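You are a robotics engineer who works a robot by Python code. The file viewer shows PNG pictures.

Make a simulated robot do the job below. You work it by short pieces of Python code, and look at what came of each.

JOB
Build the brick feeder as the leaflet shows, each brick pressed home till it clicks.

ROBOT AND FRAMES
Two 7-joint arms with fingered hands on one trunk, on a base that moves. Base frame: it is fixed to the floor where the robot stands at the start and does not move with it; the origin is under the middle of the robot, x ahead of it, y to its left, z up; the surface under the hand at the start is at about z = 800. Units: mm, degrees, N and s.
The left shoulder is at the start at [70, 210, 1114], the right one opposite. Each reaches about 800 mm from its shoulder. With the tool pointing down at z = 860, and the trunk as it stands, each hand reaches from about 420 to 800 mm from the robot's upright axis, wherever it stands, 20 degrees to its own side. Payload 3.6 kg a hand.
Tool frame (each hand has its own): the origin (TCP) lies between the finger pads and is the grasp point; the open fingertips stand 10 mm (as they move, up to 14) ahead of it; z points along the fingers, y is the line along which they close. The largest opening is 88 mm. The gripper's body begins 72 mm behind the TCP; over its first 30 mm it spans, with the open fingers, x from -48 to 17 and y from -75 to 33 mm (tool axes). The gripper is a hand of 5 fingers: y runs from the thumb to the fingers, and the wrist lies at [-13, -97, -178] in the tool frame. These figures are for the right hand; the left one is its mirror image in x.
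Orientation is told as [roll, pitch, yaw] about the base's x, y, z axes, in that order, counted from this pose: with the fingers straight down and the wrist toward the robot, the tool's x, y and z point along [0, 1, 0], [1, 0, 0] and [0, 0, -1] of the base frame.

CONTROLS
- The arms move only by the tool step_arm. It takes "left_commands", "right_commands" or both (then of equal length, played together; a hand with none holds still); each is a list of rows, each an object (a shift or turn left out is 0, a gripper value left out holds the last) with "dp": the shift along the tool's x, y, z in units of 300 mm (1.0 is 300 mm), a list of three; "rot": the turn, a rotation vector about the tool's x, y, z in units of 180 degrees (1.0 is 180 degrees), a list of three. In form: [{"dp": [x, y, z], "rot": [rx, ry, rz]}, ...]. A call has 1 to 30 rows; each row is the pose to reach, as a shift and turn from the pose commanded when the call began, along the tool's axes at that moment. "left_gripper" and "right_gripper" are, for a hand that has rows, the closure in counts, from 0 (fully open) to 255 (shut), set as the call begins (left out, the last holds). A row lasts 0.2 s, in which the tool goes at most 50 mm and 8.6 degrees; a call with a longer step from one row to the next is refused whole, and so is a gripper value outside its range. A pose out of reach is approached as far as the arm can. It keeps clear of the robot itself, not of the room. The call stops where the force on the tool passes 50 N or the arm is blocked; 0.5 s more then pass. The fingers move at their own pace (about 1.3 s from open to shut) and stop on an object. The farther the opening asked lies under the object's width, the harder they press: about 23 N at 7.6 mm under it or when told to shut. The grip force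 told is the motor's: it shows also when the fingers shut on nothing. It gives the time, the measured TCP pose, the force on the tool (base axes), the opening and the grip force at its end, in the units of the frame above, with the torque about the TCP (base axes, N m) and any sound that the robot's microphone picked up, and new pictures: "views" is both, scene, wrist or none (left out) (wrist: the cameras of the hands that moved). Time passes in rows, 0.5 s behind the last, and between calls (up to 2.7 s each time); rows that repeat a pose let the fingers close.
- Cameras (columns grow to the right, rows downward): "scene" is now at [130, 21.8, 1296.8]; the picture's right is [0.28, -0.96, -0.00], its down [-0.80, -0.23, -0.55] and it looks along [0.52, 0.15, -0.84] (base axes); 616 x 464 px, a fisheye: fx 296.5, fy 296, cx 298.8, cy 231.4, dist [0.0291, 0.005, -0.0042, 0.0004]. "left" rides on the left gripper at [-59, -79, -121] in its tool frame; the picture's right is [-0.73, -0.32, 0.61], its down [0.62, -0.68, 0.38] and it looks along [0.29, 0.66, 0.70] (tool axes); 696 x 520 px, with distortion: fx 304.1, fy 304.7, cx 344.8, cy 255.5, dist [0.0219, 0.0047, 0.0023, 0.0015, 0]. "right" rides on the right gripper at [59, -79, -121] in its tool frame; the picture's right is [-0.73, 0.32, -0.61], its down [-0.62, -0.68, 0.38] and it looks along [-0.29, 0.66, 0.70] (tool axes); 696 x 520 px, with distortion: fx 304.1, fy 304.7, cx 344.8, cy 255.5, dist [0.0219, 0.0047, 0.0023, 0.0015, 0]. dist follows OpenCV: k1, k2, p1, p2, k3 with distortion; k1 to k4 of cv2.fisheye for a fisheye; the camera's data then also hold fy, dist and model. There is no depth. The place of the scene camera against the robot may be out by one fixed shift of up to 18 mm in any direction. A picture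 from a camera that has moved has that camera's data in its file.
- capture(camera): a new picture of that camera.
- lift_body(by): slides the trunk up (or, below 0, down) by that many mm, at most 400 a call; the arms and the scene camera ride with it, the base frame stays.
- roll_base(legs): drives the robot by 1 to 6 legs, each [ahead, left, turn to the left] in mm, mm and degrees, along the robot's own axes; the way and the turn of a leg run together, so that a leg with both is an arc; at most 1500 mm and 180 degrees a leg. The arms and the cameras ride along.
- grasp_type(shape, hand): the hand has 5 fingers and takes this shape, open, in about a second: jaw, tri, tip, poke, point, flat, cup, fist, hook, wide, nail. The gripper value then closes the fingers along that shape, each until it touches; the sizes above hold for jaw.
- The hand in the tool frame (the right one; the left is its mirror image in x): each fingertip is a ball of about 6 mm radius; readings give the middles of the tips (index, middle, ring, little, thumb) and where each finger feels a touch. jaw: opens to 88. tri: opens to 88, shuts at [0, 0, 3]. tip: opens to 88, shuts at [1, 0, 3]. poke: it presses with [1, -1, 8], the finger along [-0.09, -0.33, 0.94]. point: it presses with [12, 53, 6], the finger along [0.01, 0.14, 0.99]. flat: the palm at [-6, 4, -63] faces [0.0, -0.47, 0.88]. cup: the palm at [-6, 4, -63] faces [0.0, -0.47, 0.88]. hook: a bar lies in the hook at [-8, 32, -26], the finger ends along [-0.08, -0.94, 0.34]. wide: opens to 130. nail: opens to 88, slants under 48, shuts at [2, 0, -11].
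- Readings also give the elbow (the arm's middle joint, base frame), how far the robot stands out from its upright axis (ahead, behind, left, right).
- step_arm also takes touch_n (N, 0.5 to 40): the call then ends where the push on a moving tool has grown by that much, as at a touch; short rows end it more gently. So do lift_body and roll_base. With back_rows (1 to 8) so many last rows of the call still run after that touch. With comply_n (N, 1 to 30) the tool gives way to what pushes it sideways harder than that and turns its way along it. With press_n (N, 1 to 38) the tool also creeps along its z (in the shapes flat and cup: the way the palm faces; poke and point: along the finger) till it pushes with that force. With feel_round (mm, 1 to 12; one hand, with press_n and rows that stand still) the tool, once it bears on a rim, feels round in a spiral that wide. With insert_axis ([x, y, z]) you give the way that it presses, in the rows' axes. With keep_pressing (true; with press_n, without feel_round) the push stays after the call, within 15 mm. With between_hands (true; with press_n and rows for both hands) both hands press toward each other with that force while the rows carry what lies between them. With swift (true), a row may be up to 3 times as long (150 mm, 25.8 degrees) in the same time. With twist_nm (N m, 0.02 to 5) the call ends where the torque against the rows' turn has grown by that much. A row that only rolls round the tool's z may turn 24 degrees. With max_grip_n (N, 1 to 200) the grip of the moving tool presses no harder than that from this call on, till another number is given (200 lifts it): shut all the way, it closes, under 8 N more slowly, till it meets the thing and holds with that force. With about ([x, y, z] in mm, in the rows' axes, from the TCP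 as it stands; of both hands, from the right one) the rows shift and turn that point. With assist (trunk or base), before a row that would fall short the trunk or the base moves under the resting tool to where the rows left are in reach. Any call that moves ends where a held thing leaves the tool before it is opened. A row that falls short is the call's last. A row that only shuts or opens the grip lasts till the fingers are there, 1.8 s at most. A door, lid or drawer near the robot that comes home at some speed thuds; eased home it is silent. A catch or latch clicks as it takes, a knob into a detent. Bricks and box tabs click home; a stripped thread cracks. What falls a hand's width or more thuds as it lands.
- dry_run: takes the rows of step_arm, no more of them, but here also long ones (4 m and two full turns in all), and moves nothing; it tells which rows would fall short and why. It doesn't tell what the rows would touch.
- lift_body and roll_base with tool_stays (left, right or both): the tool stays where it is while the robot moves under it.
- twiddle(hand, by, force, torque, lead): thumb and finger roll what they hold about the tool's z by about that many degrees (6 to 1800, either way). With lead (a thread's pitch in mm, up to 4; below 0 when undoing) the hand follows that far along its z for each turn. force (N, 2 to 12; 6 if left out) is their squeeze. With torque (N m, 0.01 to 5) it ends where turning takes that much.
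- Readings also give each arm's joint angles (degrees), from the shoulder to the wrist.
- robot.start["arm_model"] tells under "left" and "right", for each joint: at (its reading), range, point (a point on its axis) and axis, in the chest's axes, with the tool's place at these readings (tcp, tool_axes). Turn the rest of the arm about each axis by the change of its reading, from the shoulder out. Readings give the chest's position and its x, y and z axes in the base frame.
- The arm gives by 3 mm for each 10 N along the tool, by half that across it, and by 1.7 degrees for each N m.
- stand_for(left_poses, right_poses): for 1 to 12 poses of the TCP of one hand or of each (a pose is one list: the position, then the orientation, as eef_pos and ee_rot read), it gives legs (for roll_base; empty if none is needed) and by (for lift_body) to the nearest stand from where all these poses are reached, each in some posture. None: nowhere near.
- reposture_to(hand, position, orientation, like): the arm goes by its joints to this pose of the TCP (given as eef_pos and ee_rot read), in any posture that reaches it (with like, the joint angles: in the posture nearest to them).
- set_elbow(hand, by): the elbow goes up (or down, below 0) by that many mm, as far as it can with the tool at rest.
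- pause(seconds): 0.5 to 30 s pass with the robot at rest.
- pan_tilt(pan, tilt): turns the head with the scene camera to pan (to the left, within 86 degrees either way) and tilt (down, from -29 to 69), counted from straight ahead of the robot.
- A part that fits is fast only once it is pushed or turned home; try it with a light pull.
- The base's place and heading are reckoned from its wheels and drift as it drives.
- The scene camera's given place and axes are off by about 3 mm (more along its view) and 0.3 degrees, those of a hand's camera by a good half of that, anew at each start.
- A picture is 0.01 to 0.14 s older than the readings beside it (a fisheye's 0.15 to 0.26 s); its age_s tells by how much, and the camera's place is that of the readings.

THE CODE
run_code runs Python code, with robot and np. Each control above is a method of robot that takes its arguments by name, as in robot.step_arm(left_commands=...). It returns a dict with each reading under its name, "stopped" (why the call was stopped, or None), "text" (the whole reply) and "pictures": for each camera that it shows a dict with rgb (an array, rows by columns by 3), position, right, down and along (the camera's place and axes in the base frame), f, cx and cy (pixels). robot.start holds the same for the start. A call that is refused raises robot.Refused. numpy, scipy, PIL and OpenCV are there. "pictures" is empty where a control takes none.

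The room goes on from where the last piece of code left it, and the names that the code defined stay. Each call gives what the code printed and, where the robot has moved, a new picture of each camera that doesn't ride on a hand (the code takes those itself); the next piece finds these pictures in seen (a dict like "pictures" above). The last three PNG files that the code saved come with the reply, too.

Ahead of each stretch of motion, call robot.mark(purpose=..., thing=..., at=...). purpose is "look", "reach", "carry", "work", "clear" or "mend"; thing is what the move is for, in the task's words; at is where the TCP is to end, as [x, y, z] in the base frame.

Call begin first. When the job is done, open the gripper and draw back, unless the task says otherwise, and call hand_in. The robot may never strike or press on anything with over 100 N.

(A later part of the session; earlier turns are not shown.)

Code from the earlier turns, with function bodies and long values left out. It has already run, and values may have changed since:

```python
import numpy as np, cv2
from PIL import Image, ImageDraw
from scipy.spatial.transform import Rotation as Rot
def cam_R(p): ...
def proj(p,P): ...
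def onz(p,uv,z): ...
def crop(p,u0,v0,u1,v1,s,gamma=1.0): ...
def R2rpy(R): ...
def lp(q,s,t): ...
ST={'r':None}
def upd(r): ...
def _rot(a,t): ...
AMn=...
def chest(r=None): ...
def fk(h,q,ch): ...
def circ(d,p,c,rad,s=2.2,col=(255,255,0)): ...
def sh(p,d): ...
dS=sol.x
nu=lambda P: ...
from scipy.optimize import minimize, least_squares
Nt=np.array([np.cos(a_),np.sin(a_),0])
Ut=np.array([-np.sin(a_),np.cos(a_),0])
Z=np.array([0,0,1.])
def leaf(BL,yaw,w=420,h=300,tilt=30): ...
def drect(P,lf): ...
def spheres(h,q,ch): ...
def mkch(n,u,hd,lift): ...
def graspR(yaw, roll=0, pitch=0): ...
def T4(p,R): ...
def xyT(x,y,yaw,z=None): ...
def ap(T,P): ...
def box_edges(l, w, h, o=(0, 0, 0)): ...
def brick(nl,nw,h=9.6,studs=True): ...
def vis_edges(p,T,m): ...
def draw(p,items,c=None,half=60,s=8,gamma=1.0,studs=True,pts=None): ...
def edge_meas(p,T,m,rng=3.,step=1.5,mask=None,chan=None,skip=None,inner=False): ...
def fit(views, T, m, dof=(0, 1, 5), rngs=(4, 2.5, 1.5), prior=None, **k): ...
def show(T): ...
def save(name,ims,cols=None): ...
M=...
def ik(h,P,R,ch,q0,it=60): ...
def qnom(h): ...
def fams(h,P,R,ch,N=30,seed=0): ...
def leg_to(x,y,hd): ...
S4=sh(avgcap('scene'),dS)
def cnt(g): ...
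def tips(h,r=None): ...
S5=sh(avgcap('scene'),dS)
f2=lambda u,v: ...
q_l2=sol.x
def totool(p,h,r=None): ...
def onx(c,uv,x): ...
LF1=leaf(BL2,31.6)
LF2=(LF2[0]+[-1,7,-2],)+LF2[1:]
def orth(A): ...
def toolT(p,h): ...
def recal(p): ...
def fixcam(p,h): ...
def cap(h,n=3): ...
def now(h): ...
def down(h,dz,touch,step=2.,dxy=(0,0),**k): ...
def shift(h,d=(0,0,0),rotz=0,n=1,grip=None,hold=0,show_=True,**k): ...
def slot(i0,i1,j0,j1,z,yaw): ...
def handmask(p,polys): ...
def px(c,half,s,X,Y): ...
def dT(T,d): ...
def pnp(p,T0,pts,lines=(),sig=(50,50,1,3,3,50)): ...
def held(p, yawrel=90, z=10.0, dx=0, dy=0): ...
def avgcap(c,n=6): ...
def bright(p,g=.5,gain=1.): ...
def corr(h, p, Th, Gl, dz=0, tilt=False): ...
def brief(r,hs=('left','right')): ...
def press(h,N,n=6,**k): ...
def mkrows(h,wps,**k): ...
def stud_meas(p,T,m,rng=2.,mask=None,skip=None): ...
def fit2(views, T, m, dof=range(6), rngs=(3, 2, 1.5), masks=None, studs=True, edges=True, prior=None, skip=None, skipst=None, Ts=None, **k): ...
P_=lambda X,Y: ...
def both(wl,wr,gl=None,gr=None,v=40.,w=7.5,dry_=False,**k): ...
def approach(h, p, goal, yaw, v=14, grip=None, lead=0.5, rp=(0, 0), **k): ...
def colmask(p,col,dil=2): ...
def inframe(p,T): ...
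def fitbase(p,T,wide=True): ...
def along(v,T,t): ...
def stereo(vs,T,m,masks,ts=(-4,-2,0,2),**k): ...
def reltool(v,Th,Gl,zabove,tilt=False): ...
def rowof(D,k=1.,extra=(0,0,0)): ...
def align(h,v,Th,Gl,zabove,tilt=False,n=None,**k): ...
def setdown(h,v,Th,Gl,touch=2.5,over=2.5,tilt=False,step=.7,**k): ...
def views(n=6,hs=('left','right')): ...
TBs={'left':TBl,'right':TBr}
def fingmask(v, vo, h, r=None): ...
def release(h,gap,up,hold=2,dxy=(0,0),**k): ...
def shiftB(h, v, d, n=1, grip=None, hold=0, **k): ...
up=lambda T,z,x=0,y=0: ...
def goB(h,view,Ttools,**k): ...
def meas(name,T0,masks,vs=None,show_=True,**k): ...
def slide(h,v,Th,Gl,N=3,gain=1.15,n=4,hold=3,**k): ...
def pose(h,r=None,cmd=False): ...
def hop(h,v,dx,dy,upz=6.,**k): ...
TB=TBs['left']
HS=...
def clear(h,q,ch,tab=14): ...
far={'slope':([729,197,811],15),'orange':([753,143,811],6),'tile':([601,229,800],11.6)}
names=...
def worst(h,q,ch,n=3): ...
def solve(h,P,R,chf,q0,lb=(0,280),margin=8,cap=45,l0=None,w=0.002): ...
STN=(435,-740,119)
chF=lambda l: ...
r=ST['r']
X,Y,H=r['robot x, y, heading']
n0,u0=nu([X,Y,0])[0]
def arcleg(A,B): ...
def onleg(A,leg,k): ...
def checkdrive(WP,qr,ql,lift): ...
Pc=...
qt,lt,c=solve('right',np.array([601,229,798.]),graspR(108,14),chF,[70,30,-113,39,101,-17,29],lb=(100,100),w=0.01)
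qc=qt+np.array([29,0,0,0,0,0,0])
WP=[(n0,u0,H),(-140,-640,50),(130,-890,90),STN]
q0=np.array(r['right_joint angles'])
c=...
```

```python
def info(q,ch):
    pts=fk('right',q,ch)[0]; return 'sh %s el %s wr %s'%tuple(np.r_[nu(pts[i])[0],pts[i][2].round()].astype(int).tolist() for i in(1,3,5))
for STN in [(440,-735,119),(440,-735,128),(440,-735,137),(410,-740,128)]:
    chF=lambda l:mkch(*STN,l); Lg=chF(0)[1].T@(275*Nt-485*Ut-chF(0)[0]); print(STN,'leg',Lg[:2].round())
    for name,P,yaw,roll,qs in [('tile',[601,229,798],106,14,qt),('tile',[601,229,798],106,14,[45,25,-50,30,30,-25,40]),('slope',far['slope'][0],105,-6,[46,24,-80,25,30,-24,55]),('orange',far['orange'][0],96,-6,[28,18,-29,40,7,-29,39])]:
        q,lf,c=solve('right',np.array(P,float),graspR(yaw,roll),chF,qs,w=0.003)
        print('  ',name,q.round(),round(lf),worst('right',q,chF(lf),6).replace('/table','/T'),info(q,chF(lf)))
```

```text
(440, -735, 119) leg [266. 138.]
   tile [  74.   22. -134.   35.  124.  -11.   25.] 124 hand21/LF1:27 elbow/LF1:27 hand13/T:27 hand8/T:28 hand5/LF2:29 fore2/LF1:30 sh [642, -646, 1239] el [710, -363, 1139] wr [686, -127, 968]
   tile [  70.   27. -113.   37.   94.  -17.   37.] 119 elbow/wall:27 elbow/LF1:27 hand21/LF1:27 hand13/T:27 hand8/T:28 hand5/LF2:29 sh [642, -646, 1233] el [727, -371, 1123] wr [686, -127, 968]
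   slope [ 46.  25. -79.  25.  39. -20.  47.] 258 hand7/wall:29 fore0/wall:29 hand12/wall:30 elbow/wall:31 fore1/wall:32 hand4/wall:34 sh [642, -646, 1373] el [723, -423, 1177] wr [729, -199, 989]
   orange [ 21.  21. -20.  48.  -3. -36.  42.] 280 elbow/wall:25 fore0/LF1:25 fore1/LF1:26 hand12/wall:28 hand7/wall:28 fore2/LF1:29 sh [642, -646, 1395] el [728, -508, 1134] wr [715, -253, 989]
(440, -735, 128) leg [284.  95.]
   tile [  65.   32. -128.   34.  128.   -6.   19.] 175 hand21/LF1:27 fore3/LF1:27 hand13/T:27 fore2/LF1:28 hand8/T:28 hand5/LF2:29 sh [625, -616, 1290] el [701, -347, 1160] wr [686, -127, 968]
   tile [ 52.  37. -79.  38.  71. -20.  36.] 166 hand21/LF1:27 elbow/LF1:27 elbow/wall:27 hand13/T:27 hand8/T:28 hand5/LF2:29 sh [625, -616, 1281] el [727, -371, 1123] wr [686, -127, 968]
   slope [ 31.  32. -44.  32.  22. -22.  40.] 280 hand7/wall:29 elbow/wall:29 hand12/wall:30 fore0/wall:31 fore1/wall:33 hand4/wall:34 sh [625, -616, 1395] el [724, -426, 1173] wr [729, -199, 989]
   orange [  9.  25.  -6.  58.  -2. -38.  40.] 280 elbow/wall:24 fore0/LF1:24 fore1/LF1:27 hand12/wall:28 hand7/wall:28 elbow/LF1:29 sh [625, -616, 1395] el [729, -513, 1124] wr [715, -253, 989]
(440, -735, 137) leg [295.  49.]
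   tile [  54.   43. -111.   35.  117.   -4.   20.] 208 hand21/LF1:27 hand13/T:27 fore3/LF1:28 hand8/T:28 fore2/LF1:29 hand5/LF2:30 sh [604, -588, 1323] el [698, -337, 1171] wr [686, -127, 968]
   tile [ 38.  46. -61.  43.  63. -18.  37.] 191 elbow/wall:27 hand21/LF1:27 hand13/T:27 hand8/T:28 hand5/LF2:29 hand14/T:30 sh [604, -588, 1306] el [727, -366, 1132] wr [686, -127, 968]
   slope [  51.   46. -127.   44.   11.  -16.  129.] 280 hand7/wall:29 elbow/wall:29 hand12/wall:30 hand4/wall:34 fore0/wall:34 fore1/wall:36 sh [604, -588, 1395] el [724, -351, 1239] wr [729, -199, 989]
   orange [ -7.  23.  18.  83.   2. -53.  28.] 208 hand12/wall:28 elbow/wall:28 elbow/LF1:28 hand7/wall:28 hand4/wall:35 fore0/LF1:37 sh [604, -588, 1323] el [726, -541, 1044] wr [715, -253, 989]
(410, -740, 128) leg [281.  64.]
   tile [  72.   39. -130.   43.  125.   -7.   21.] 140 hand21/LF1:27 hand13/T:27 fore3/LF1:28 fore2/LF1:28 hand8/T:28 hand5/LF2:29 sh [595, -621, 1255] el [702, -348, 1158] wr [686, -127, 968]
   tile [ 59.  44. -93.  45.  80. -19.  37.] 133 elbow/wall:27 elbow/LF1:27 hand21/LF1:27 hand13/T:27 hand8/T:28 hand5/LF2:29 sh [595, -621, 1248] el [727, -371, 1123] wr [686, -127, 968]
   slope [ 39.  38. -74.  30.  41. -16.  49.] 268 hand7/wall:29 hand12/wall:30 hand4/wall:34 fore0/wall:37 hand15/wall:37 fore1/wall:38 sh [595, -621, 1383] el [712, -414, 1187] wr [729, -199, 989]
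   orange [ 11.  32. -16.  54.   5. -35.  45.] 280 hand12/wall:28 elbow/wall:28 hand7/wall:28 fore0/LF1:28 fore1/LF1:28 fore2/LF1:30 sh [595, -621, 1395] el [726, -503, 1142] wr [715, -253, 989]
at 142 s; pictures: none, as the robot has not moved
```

```python
def stepopt(h,qp,ch,z,Rref,fixP=None,cap=40,margin=8,wq=0.01,wr=0.3,toward=None):
    m=AMn[h]; bn=[(max(a+margin,q-25),min(b-margin,q+25)) for (a,b),q in zip(m['rng'],qp)]+[(-100,cap)]; lo,hi=np.array(bn,float).T/20
    Pp=fk(h,qp,ch)[2]
    def ob(x):
        pts,axs,t,R=fk(h,x[:7]*20,ch); a=Rot.from_matrix(Rref.T@R).magnitude()
        return -x[7]+wq*np.sum((x[:7]-np.array(qp)/20)**2)*10+wr*a*a+1e-5*np.sum((t-Pp)[:2]**2)
    def eq(x):
        pts,axs,t,R=fk(h,x[:7]*20,ch)
        if fixP is not None: return np.r_[(t-fixP)/50,Rot.from_matrix(Rref.T@R).as_rotvec()*4]
        return np.array([(t[2]-z)/50])
    iq=lambda x:(clear(h,x[:7]*20,ch)[0][:3*len(names)]-x[7]*20)/30
    s=minimize(ob,np.r_[qp,10]/20,method='SLSQP',bounds=list(zip(lo,hi)),constraints=[{'type':'eq','fun':eq},{'type':'ineq','fun':iq}],options={'maxiter':60})
    return s.x[:7]*20
def wayout(q,ch,zs=(30,70,120,170,220,270,320),pr=True):
    pts,axs,P,R=fk('right',q,ch); Q=[q]
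    for dz in zs:
        Q.append(stepopt('right',Q[-1],ch,P[2]+dz,R,fixP=P+[0,0,dz] if dz<35 else None))
    if pr:
        for q in Q: 
            pts,axs,t,Rt=fk('right',q,ch); print('    ',q.round().astype(int),np.r_[nu(t)[0],t[2]].round(),R2rpy(Rt).round(),worst('right',q,ch,6).replace('/table','/T'))
    return Q
STN=(440,-738,133); chF=lambda l:mkch(*STN,l)
WAY={}
for name,P,yaw,roll,qs,lb in [('tile',[601,229,798],106,14,qt,(100,280)),('slope',far['slope'][0],105,-6,[51,46,-127,44,11,-16,129],(280,280)),('orange',far['orange'][0],96,-10,[61,40,-139,48,31,-28,116],(280,280))]:
    q,lf,c=solve('right',np.array(P,float),graspR(yaw,roll),chF,qs,w=0.003,lb=lb); print(name,lf,c)
    WAY[name]=(wayout(q,chF(lf)),lf)
```

```text
tile 179.11693941713307 27.44828937680221
     [  66   39 -132   40  127   -2   24] [643. -24. 798.] [ 14.   0. 106.] hand21/LF1:27 hand13/T:27 fore3/LF1:28 hand8/T:28 hand5/LF2:29 fore4/LF1:30
     [  71   40 -139   45  152    0    4] [644. -27. 809.] [ 14.   0. 106.] hand21/LF1:23 hand5/LF2:27 hand9/LF2:31 fore4/LF1:31 fore3/LF1:33 fore5/LF1:33
     [  69   41 -136   37  156   15   10] [711.  46. 868.] [ 23. -17.  88.] hand3/LF2:39 wr1/wall:39 elbow/wall:39 hand2/LF2:41 hand16/LF2:41 fore0/wall:43
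     [  70   43 -135   39  151   29   10] [729.  72. 918.] [ 25. -31.  86.] hand3/LF2:31 hand16/LF2:31 hand2/LF2:31 wr1/wall:31 hand7/wall:31 elbow/wall:31
     [  71   44 -134   38  146   38   15] [740.  89. 968.] [ 32. -42.  82.] hand16/LF2:21 hand3/LF2:21 wr1/wall:21 hand7/wall:21 hand2/LF2:21 hand5/LF2:24
     [  71   45 -134   37  142   49   20] [ 749.   98. 1018.] [ 42. -51.  74.] wr1/wall:11 hand7/wall:11 hand16/LF2:11 hand3/LF2:11 hand2/LF2:13 hand5/LF2:15
     [  73   43 -136   32  144   54    0] [ 769.  114. 1068.] [ 10. -68.  97.] hand7/wall:7 wr1/wall:7 hand16/LF2:7 hand1/LF2:7 hand2/LF2:7 hand12/wall:8
     [  85   41 -139   30  151   29  -15] [ 748.  158. 1118.] [ -3. -54. 108.] hand7/wall:31 wr1/wall:31 hand17/LF2:31 hand18/LF2:31 hand12/wall:32 hand4/wall:34
slope 280.0 29.726243870631023
     [  54   39 -133   38   19  -13  124] [ 748. -104.  811.] [ -6.  -0. 105.] hand7/wall:29 hand12/wall:30 hand4/wall:34 elbow/wall:37 hand15/wall:37 hand11/wall:40
     [  63   44 -139   52   17  -18  127] [ 748. -104.  841.] [ -6.  -0. 105.] elbow/wall:18 fore0/wall:27 hand7/wall:29 hand12/wall:30 fore1/wall:30 up4/wall:31
     [  65   40 -139   44   16  -20  125] [743. -37. 881.] [-10.  -9. 107.] hand21/LF1:39 elbow/wall:39 hand12/wall:40 hand7/wall:41 wr1/LF1:43 hand4/wall:45
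     [  70   42 -139   50   14  -34  119] [760. -11. 931.] [-20. -17. 109.] elbow/wall:32 hand21/LF1:32 hand5/LF2:32 hand12/wall:32 wr1/LF1:32 hand7/wall:37
     [  76   45 -139   59   18  -53  109] [781. -14. 981.] [-33. -22. 106.] hand21/LF1:24 elbow/wall:24 wr1/LF1:24 hand5/LF2:24 hand12/wall:24 hand15/wall:29
     [  79   45 -139   63   15  -68  105] [ 795.  -13. 1031.] [-44. -30. 107.] hand21/LF1:22 elbow/wall:22 hand5/LF2:22 hand12/wall:22 wr2/LF1:22 wr1/LF1:22
     [  79   44 -139   58    4  -69   98] [ 787.   27. 1081.] [-61. -32. 124.] elbow/wall:31 hand3/LF2:31 hand21/LF1:31 hand16/LF2:31 hand18/wall:31 wr1/LF1:31
     [  86   43 -133   57   14  -64  100] [ 751.   63. 1131.] [-39. -38. 107.] elbow/wall:39 hand21/LF1:40 hand18/LF2:48 hand17/LF2:52 hand20/LF1:52 up4/wall:52
orange 280.0 17.796208181222873
     [  60   44 -139   61   20  -33  131] [ 749. -163.  811.] [-10.  -0.  96.] elbow/wall:17 up4/wall:30 hand12/wall:31 hand7/wall:32 fore6/LF1:35 fore0/wall:36
     [  66   49 -139   70   20  -37  128] [ 749. -163.  841.] [-10.  -0.  96.] elbow/wall:-2 up4/wall:10 fore0/wall:21 fore1/wall:28 hand12/wall:31 hand7/wall:32
     [  65   40 -139   45   16  -23  124] [744. -40. 881.] [-12. -10. 107.] elbow/wall:39 hand21/LF1:39 hand12/wall:40 wr1/LF1:40 hand7/wall:41 fore7/LF1:44
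     [  70   42 -139   50   15  -34  118] [760. -12. 931.] [-21. -17. 109.] hand21/LF1:33 elbow/wall:33 hand5/LF2:33 wr1/LF1:33 hand12/wall:33 hand7/wall:37
     [  76   45 -139   59   18  -53  107] [781. -15. 981.] [-33. -21. 107.] hand21/LF1:24 elbow/wall:24 hand5/LF2:24 wr1/LF1:24 hand12/wall:24 hand15/wall:29
     [  79   45 -139   64   16  -68  103] [ 796.  -15. 1031.] [-45. -28. 107.] hand21/LF1:22 elbow/wall:22 hand5/LF2:22 hand12/wall:22 wr2/LF1:22 hand19/wall:23
     [  79   44 -139   58    4  -69   98] [ 787.   27. 1081.] [-61. -32. 124.] elbow/wall:31 hand21/LF1:31 hand18/wall:31 hand3/LF2:31 hand16/LF2:31 wr1/LF1:31
     [  86   43 -132   57   15  -66  100] [ 758.   59. 1131.] [-39. -38. 105.] elbow/wall:39 hand21/LF1:40 hand18/LF2:49 hand17/LF2:51 up4/wall:52 hand20/LF1:53
at 142 s; pictures: none, as the robot has not moved
```

```python
# wall from the pictures: line where the skirting meets the floor, and its top
for p,uvs in[(S4,[(480,277.5),(500,278),(520,278.5)]),(S5,[(465,283),(490,284),(510,285)])]:
    print(nu(onz(p,uvs,0)))
crop(S5,440,250,560,320,9).save('s.png')
WALL=[828.]
def clear(h,q,ch,tab=14):
    C,rad,t,R,pts=spheres(h,q,ch)
    zt=C[:,2]-800-rad+tab; zt[18:20]+=20; w=WALL[0]-C@Nt-rad; w[len(HS)+2]+=8
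    return np.concatenate([drect(C,LF1)-rad,drect(C,LF2)-rad,w,zt]),t,R
def solve2(h,P,R,ch,q0,j3=(-70,30),**k):
    keep=AMn[h]['rng'].copy(); AMn[h]['rng'][2]=[j3[0]-8,j3[1]+8]
    try: return solve(h,np.array(P,float),R,ch,q0,**k)
    finally: AMn[h]['rng'][:]=keep
for STN in[(460,-738,121),(480,-738,119),(460,-738,128)]:
    chF=lambda l:mkch(*STN,l); print(STN)
    for name,P,yaw,roll,qs in [('tile',[601,229,798],106,16,[45,25,-50,30,50,-25,40]),('slope',far['slope'][0],105,-4,[31,28,-40,32,22,-22,40]),('orange',far['orange'][0],96,-4,[20,18,-15,45,0,-35,40])]:
        q,lf,c=solve2('right',P,graspR(yaw,roll),chF,qs,w=0.01)
        print('  ',name,q.round(),round(lf),worst('right',q,chF(lf),6).replace('/table','/T'),info(q,chF(lf)))
```

```text
[[  822. -1112.]
 [  824. -1255.]
 [  825. -1411.]]
[[  845. -1067.]
 [  843. -1248.]
 [  840. -1405.]]
(460, -738, 121)
   tile [ 55.  28. -70.  38.  63. -28.  34.] 124 elbow/wall:23 elbow/LF1:23 hand13/T:27 hand8/T:28 up4/wall:28 hand14/T:29 sh [658, -642, 1239] el [744, -389, 1085] wr [692, -128, 966]
   slope [ 37.  22. -39.  28.  21. -25.  31.] 263 hand7/wall:33 fore0/wall:33 hand12/wall:34 fore1/wall:35 hand4/wall:37 wr1/wall:37 sh [658, -642, 1378] el [730, -438, 1159] wr [735, -199, 989]
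   orange [ 15.  19.  -9.  59.  -4. -42.  36.] 260 elbow/wall:30 fore0/LF1:30 elbow/LF1:30 hand7/wall:31 hand12/wall:32 fore1/LF1:34 sh [658, -642, 1375] el [737, -525, 1101] wr [721, -255, 989]
(480, -738, 119)
   tile [ 56.  22. -70.  34.  62. -28.  33.] 124 elbow/wall:23 elbow/LF1:23 hand13/T:27 hand8/T:28 up4/wall:28 hand14/T:29 sh [682, -649, 1239] el [744, -390, 1084] wr [692, -128, 966]
   slope [ 40.  17. -39.  23.  17. -24.  32.] 264 hand7/wall:33 fore0/wall:33 hand12/wall:34 fore1/wall:35 elbow/wall:36 hand4/wall:37 sh [682, -649, 1379] el [732, -435, 1163] wr [735, -199, 989]
   orange [ 17.  14.  -8.  59.  -8. -43.  34.] 256 elbow/wall:30 fore0/LF1:30 elbow/LF1:30 hand7/wall:31 hand12/wall:32 fore1/LF1:34 sh [682, -649, 1371] el [738, -528, 1093] wr [721, -255, 989]
(460, -738, 128)
   tile [ 49.  35. -70.  38.  66. -22.  34.] 164 hand13/T:27 hand8/T:28 hand14/T:29 elbow/wall:29 elbow/LF1:29 hand10/T:30 sh [645, -619, 1278] el [738, -377, 1112] wr [692, -128, 966]
   slope [ 28.  28. -29.  33.  18. -24.  32.] 280 hand7/wall:33 fore0/wall:33 hand12/wall:34 fore1/wall:35 elbow/wall:36 hand4/wall:37 sh [645, -619, 1395] el [731, -435, 1163] wr [735, -199, 989]
   orange [  8.  22.  -1.  63.  -3. -42.  36.] 266 elbow/wall:30 fore0/LF1:30 elbow/LF1:30 hand7/wall:31 hand12/wall:32 fore1/LF1:34 sh [645, -619, 1381] el [737, -525, 1102] wr [721, -255, 989]
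at 142 s; pictures: s.png
```

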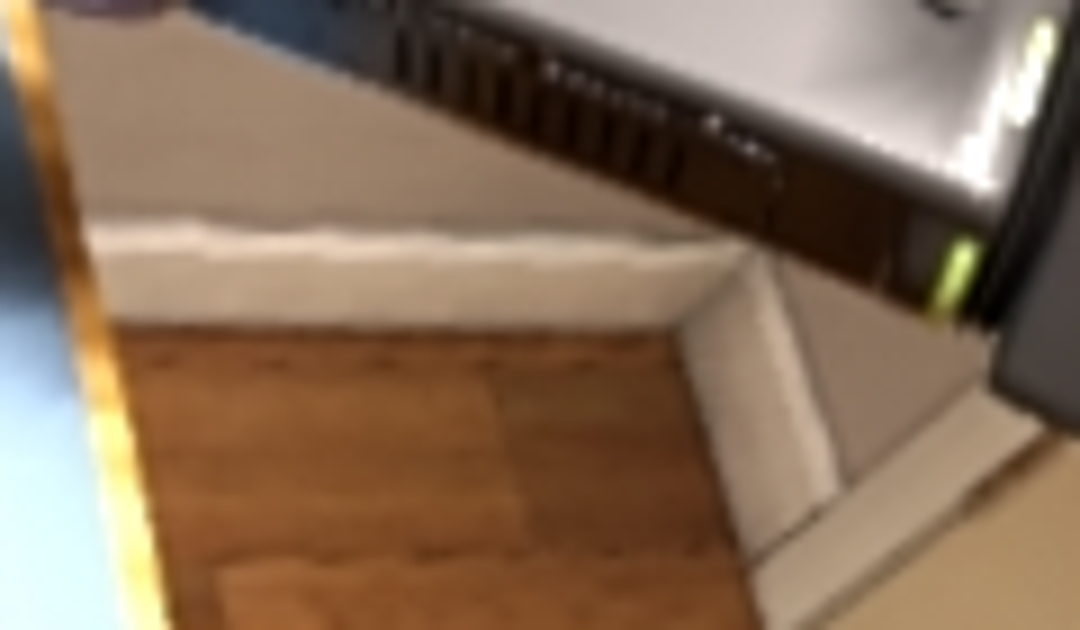

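```python
def wpopt(qp,ch,u,z,Rref,cap=34,wq=0.004,wr=1.0,j3=(-75,25),nref=None,h='right'):
    m=AMn[h]; bn=[(a+8,b-8) for a,b in m['rng']]+[(-100,cap)]; bn[2]=j3; lo,hi=np.array(bn,float).T/20
    def ob(x):
        pts,axs,t,R=fk(h,x[:7]*20,ch); a=Rot.from_matrix(Rref.T@R).magnitude()
        return -x[7]+wq*np.sum((x[:7]-np.array(qp)/20)**2)*10+wr*a*a+(0 if nref is None else 2e-5*(t@Nt-nref)**2)
    def eq(x):
        t=fk(h,x[:7]*20,ch)[2]; return np.array([t[2]-z,t@Ut-u])/50
    iq=lambda x:(clear(h,x[:7]*20,ch)[0][:3*len(names)]-x[7]*20)/30
    s=minimize(ob,np.r_[qp,10]/20,method='SLSQP',bounds=list(zip(lo,hi)),constraints=[{'type':'eq','fun':eq},{'type':'ineq','fun':iq}],options={'maxiter':80})
    return s.x[:7]*20
def pr(q,ch,h='right'):
    pts,axs,t,Rt=fk(h,q,ch); print('    ',np.round(q).astype(int),np.r_[nu(t)[0],t[2]].round(),R2rpy(Rt).round(),worst(h,q,ch,5).replace('/table','/T'),'el',np.r_[nu(pts[3])[0],pts[3][2]].round())
STN=(455,-738,128); chF=lambda l:mkch(*STN,l)
qt,lt,c=solve2('right',[601,229,798],graspR(106,16),chF,[49,35,-70,38,66,-22,34],w=0.01); print('tile',lt); pr(qt,chF(lt))
q=qt
for u_,z_ in[(-30,825),(-70,850),(-110,870)]:
    q=wpopt(q,chF(lt),u_,z_,graspR(108,10)); pr(q,chF(lt))
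for l in(200,240,280): pr(q,chF(l))
for u_,z_,pt in[(-110,1050,10),(-120,1130,20)]:
    q=wpopt(q,chF(280),u_,z_,graspR(112,0,pt)); pr(q,chF(280))
print('orange')
q,lf,c=solve2('right',far['orange'][0],graspR(96,-4),chF,[8,22,-1,63,-3,-42,36],w=0.01,lb=(280,280)); pr(q,chF(280))
for u_,z_,pt in[(-160,850,0),(-140,920,5),(-125,990,10),(-120,1060,15),(-120,1130,20)]:
    q=wpopt(q,chF(280),u_,z_,graspR(108,0,pt)); pr(q,chF(280))
```

```text
tile 160.011004168212
     [ 49  36 -70  39  66 -22  34] [643. -24. 798.] [ 16.  -0. 106.] hand13/T:27 hand8/T:28 elbow/wall:29 elbow/LF1:29 hand14/T:29 el [ 739. -378. 1110.]
     [ 56  36 -69  34  70 -41  25] [683. -30. 825.] [  7.  11. 105.] elbow/wall:33 hand21/LF1:34 fore0/wall:35 up4/wall:38 fore1/wall:40 el [ 734. -361. 1135.]
     [ 60  35 -66  29  73 -62  15] [706. -70. 850.] [  2.  28. 106.] fore0/wall:33 hand21/LF1:34 fore1/wall:37 elbow/wall:39 fore2/wall:40 el [ 728. -350. 1152.]
     [ 64  35 -75  25  94 -73  -4] [ 690. -110.  870.] [ 15.  38. 125.] fore0/wall:29 wr1/wall:29 hand21/LF1:29 fore1/wall:31 fore2/wall:33 el [ 726. -344. 1164.]
     [ 64  35 -75  25  94 -73  -4] [ 690. -110.  910.] [ 15.  38. 125.] hand21/LF1:26 fore0/wall:29 wr1/wall:29 hand20/LF1:30 fore1/wall:31 el [ 726. -344. 1204.]
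     [ 64  35 -75  25  94 -73  -4] [ 690. -110.  950.] [ 15.  38. 125.] fore0/wall:29 wr1/wall:29 fore1/wall:31 fore2/wall:33 fore3/wall:35 el [ 726. -344. 1244.]
     [ 64  35 -75  25  94 -73  -4] [ 690. -110.  990.] [ 15.  38. 125.] fore0/wall:29 wr1/wall:29 fore1/wall:31 fore2/wall:33 fore3/wall:35 el [ 726. -344. 1284.]
     [ 66  42 -75  44 104 -73   6] [ 620. -110. 1050.] [ 30.  34. 133.] hand8/LF1:6 elbow/wall:6 hand19/LF1:7 hand9/LF1:8 hand18/LF1:10 el [ 762. -351. 1301.]
     [ 73  38 -75  68  88 -73  31] [ 479. -120. 1130.] [ 21.  27. 135.] elbow/wall:33 up4/wall:38 up3/wall:53 up2/wall:67 up1/wall:82 el [ 734. -333. 1328.]
orange
     [  9  23  -5  58  -2 -38  40] [ 749. -163.  811.] [-4. -0. 96.] elbow/wall:31 fore0/LF1:31 hand7/wall:31 hand12/wall:32 fore1/LF1:33 el [ 737. -516. 1121.]
     [  8  22   5  67  11 -49  18] [ 742. -160.  850.] [ -1.   6. 101.] elbow/LF1:33 elbow/wall:33 fore0/LF1:33 wr1/wall:33 hand7/wall:33 el [ 734. -520. 1119.]
     [  4  20  12  82   6 -49  -7] [ 764. -140.  920.] [-18.  -3. 121.] hand21/LF1:33 wr1/wall:33 elbow/wall:33 fore0/LF1:33 hand12/wall:33 el [ 735. -542. 1112.]
     [  8  21  14  91  13 -64   4] [ 735. -125.  990.] [ -2.  -3. 110.] elbow/LF1:33 elbow/wall:34 wr1/wall:34 hand21/LF1:35 hand20/LF1:37 el [ 734. -521. 1118.]
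     [  8  20  18 102  15 -69   7] [ 729. -120. 1060.] [  2. -10. 108.] elbow/wall:34 elbow/LF1:34 wr1/wall:34 up4/wall:39 fore0/wall:39 el [ 734. -521. 1118.]
     [  9  20  21 112  16 -71   8] [ 727. -120. 1130.] [  4. -18. 107.] elbow/wall:34 elbow/LF1:34 wr1/wall:34 up4/wall:39 fore0/wall:39 el [ 734. -521. 1118.]
at 142 s; pictures: none, as the robot has not moved
```

```python
qc=q.copy()
r=ST['r']; lift_now=290-r['trunk travel left (down, up)'][1]; print(lift_now)
ch0=chest(); ch1=(ch0[0]+[0,0,280-lift_now],ch0[1]); q0=np.array(r['right_joint angles'])
for k in np.linspace(0,1,7):
    pr(q0+k*(qc-q0),ch1)
WP=[(n0,u0,H),(-140,-620,55),(90,-880,100),(300,-830,128),STN]
legs=checkdrive(WP,qc,r['left_joint angles'],280)
```

```text
101.0
     [  87   57 -123  115   29  -39   73] [ 324. -377. 1033.] [-0. -0. 43.] hand8/LF1:239 hand19/LF1:239 hand10/LF1:248 hand11/LF1:251 hand9/LF1:252 el [ 105. -630. 1368.]
     [ 74  51 -99 114  27 -44  62] [ 367. -290. 1090.] [ -2. -11.  52.] hand19/LF1:224 hand8/LF1:228 hand10/LF1:235 hand11/LF1:237 hand12/LF1:240 el [ 124. -606. 1330.]
     [ 61  45 -75 114  25 -49  52] [ 401. -241. 1158.] [ -3. -22.  54.] hand19/LF1:227 hand8/LF1:234 hand10/LF1:240 hand11/LF1:242 hand12/LF1:246 el [ 129. -582. 1284.]
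     [ 48  39 -51 113  22 -55  41] [ 434. -251. 1217.] [ -1. -30.  48.] hand19/LF1:239 hand8/LF1:253 hand18/LF1:258 hand10/LF1:258 hand13/LF1:260 el [ 118. -560. 1236.]
     [ 35  32 -27 113  20 -60  30] [ 459. -326. 1239.] [  3. -33.  35.] hand19/LF1:246 hand18/LF1:260 hand8/LF1:262 hand13/LF1:267 hand10/LF1:268 el [  90. -540. 1190.]
     [ 22  26  -3 112  18 -65  19] [ 451. -451. 1207.] [  6. -29.  19.] hand19/LF1:241 hand8/LF1:253 hand10/LF1:263 hand18/LF1:264 hand13/LF1:266 el [  45. -522. 1148.]
     [  9  20  21 112  16 -71   8] [ 376. -595. 1127.] [  4. -18.   2.] elbow/T:262 up4/T:275 hand19/LF1:291 hand8/LF1:297 hand9/LF1:310 el [ -15. -503. 1116.]
[[-106. -433.   31.]
 [ -80. -347.   45.]
 [  47. -213.   28.]
 [  49. -174.    0.]]
 n-177 u-289 hd31 table 388 leg(x408,y-258) | R elbow/table:263 | L hand12/LF1:263
 n-180 u-401 hd39 table 391 leg(x403,y-205) | R elbow/table:263 | L hand8/table:274
 n-167 u-512 hd47 table 378 leg(x405,y-152) | R elbow/table:263 | L hand8/table:274
 n-140 u-620 hd55 table 367 leg(x414,y-100) | R hand19/LF1:256 | L hand8/table:274
 n-102 u-700 hd66 table 366 leg(x415,y-94) | R hand19/LF1:194 | L hand8/table:274
 n-50 u-772 hd77 table 369 leg(x417,y-89) | R hand19/LF1:135 | L hand8/table:274
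 n14 u-833 hd88 table 376 leg(x420,y-85) | R hand19/LF1:89 | L hand8/table:274
 n90 u-880 hd100 table 387 leg(x424,y-81) | R hand19/LF1:77 | L hand8/table:274
 n144 u-877 hd107 table 371 leg(x402,y-78) | R hand19/LF1:75 | L hand8/table:274
 n198 u-867 hd114 table 356 leg(x381,y-73) | R hand18/LF1:72 | L hand8/table:274
 n250 u-852 hd121 table 340 leg(x361,y-65) | R hand18/LF1:74 | L hand8/table:274
 n300 u-830 hd128 table 318 leg(x342,y-55) | R fore0/LF1:79 | L hand8/table:274
 n338 u-807 hd128 table 295 leg(x330,y-12) | R fore0/LF1:50 | L hand8/table:274
 n377 u-784 hd128 table 272 leg(x317,y31) | R fore0/LF1:37 | L hand8/table:274
 n416 u-761 hd128 table 249 leg(x305,y74) | R elbow/LF1:29 | L hand8/LF1:243
 n455 u-738 hd128 table 226 leg(x293,y118) | R elbow/wall:34 | L hand8/LF1:207
at 142 s; pictures: none, as the robot has not moved
```

```python
robot.mark(purpose='reach',thing='white 1x4 tile',at=[601,229,798])
r=upd(robot.lift_body(by=179))
def repos(h,q,show_=True):
    pts,axs,t,R=fk(h,q,chest())
    r=upd(robot.reposture_to(hand=h,position=[float(x) for x in t],orientation=[float(x) for x in R2rpy(R)],like=[float(x) for x in q]))
    if show_: brief(r,(h,)); print('   asked',np.round(q).astype(int))
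    return r
r=repos('right',qc); print(r['stands out'],r['trunk travel left (down, up)'],r['left_eef_pos'])
legs=checkdrive(WP,np.array(r['right_joint angles']),r['left_joint angles'],280)
```

```text
t=148.5 stopped=None
 right pos [581.8, -398.2, 1126.8] rot [4.4, -18.3, 2.6] F [-0.2, 0.0, -0.3] M [-0.02, 0.01, 0.0] gap 41.6 grip 0.1 q [8, 21, 21, 112, 16, -70, 9]
   tips [[1.3, 27.1, -11.3], [-6.9, -3.4, -39.3], [0.7, -28.6, -10.3]]
   asked [  9  20  21 112  16 -71   8]
[575.0, 267.0, 385.0, 476.0] [-930.0, 10.0] [359.1, -53.8, 1038.8]
[[-106. -433.   31.]
 [ -80. -347.   45.]
 [  47. -213.   28.]
 [  49. -174.    0.]]
 n-177 u-289 hd31 table 388 leg(x408,y-258) | R elbow/table:265 | L hand12/LF1:262
 n-180 u-401 hd39 table 391 leg(x403,y-205) | R elbow/table:265 | L hand8/table:272
 n-167 u-512 hd47 table 378 leg(x405,y-152) | R elbow/table:265 | L hand8/table:272
 n-140 u-620 hd55 table 367 leg(x414,y-100) | R hand19/LF1:256 | L hand8/table:272
 n-102 u-700 hd66 table 366 leg(x415,y-94) | R hand19/LF1:195 | L hand8/table:272
 n-50 u-772 hd77 table 369 leg(x417,y-89) | R hand19/LF1:136 | L hand8/table:272
 n14 u-833 hd88 table 376 leg(x420,y-85) | R hand19/LF1:90 | L hand8/table:272
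 n90 u-880 hd100 table 387 leg(x424,y-81) | R hand19/LF1:78 | L hand8/table:272
 n144 u-877 hd107 table 371 leg(x402,y-78) | R hand19/LF1:76 | L hand8/table:272
 n198 u-867 hd114 table 356 leg(x381,y-73) | R hand18/LF1:74 | L hand8/table:272
 n250 u-852 hd121 table 340 leg(x361,y-65) | R hand18/LF1:75 | L hand8/table:272
 n300 u-830 hd128 table 318 leg(x342,y-55) | R fore0/LF1:78 | L hand8/table:272
 n338 u-807 hd128 table 295 leg(x330,y-12) | R fore0/LF1:50 | L hand8/table:272
 n377 u-784 hd128 table 272 leg(x317,y31) | R fore0/LF1:38 | L hand8/table:272
 n416 u-761 hd128 table 249 leg(x305,y74) | R elbow/LF1:31 | L hand8/LF1:243
 n455 u-738 hd128 table 226 leg(x293,y118) | R elbow/wall:30 | L hand8/LF1:207
at 148 s; pictures: scene
```

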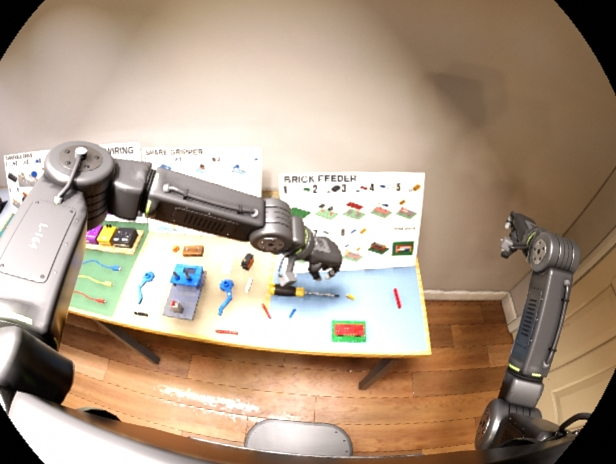

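```python
r=upd(robot.roll_base(legs=legs[:3])); brief(r,()); print(r['robot x, y, heading'],nu(np.r_[r['robot x, y, heading'][:2],0]),r['stands out'])
r=upd(robot.pan_tilt(pan=-28,tilt=52))
S6=avgcap('scene',4)
crop(S6,0,0,616,464,2.2).save('s.png')
```

```text
t=155.3 stopped=None
[604.6, -640.0, 129.9] [[ 306. -825.]] [575.0, 267.0, 383.0, 477.0]
at 157 s; pictures: scene, s.png
```

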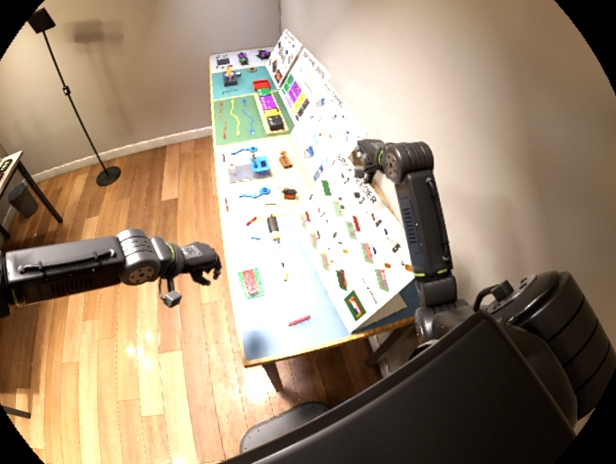

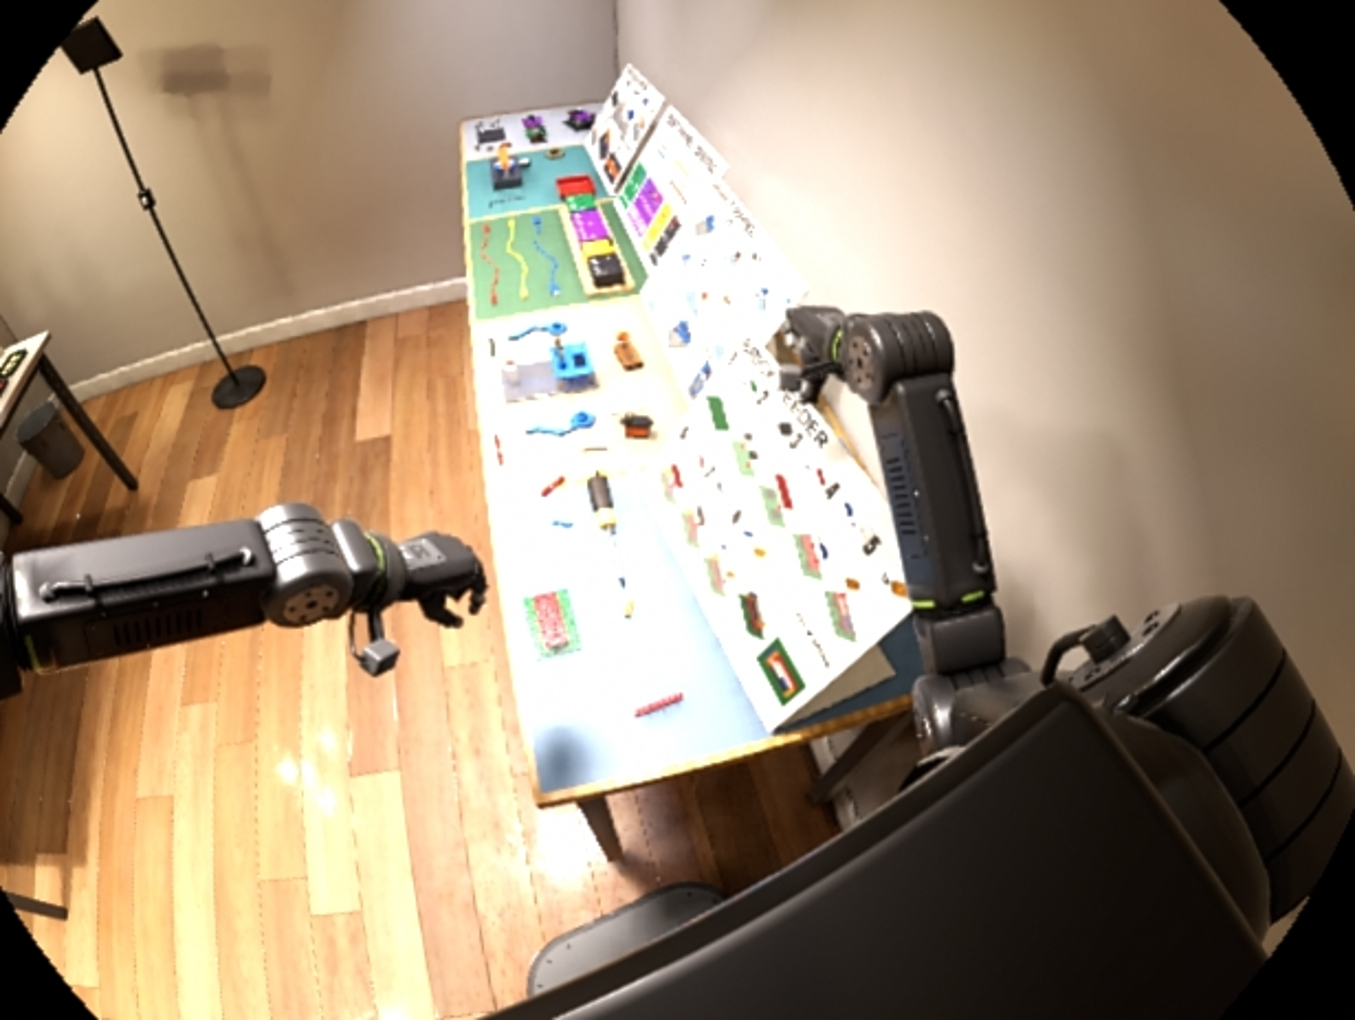

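```python
la=cap('left',4); ra=cap('right',4)
def mapdraw(p,D=np.eye(4),s=2.0):
    im=np.ascontiguousarray(np.array(crop(p,0,0,p['rgb'].shape[1],p['rgb'].shape[0],s)))
    def pl(P,col):
        P=ap(D,P); X=(P-p['position'])@cam_R(p).T; ok=X[:,2]>.45*np.linalg.norm(X,axis=1)
        uv=(proj(p,P)+.5)*s-.5
        for i in range(len(P)-1):
            if ok[i] and ok[i+1]: cv2.line(im,tuple((uv[i]*16).astype(int)),tuple((uv[i+1]*16).astype(int)),col,1,cv2.LINE_AA,4)
    for lf in(LF1,LF2):
        O,U,V,w,h=lf; C=[O,O+w*U,O+w*U+h*V,O+h*V,O]
        for i in range(4): pl(np.linspace(C[i],C[i+1],20),(255,0,255))
    for i in range(6): pl(np.linspace(lp(q_l2,i*q_l2[5],0)[0],lp(q_l2,i*q_l2[5],2*q_l2[6])[0],12),(0,160,255))
    for j in range(3): pl(np.linspace(lp(q_l2,0,j*q_l2[6])[0],lp(q_l2,5*q_l2[5],j*q_l2[6])[0],12),(0,160,255))
    C=[n*Nt+u*Ut+Z*800 for n,u in[(213,300),(213,-505),(815,-505),(815,300)]]
    for i in range(3): pl(np.linspace(C[i],C[i+1],30),(255,0,0))
    for T,m in[(TB,M['base'])]:
        for A,B,_,_,_ in vis_edges(p,D@T,m): pl(ap(T,np.linspace(A,B,4)),(255,0,255))
    return im
TB=TBs['left']
Image.fromarray(mapdraw(la)).save('l.png'); Image.fromarray(mapdraw(ra)).save('r.png')
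Rh=Rot.from_euler('z',129.9,degrees=True).as_matrix(); Image.fromarray(mapdraw(sh(S6,Rh@dS),s=2.2)).save('s.png')
```

```text
at 157 s; pictures: l.png, r.png, s.png
```

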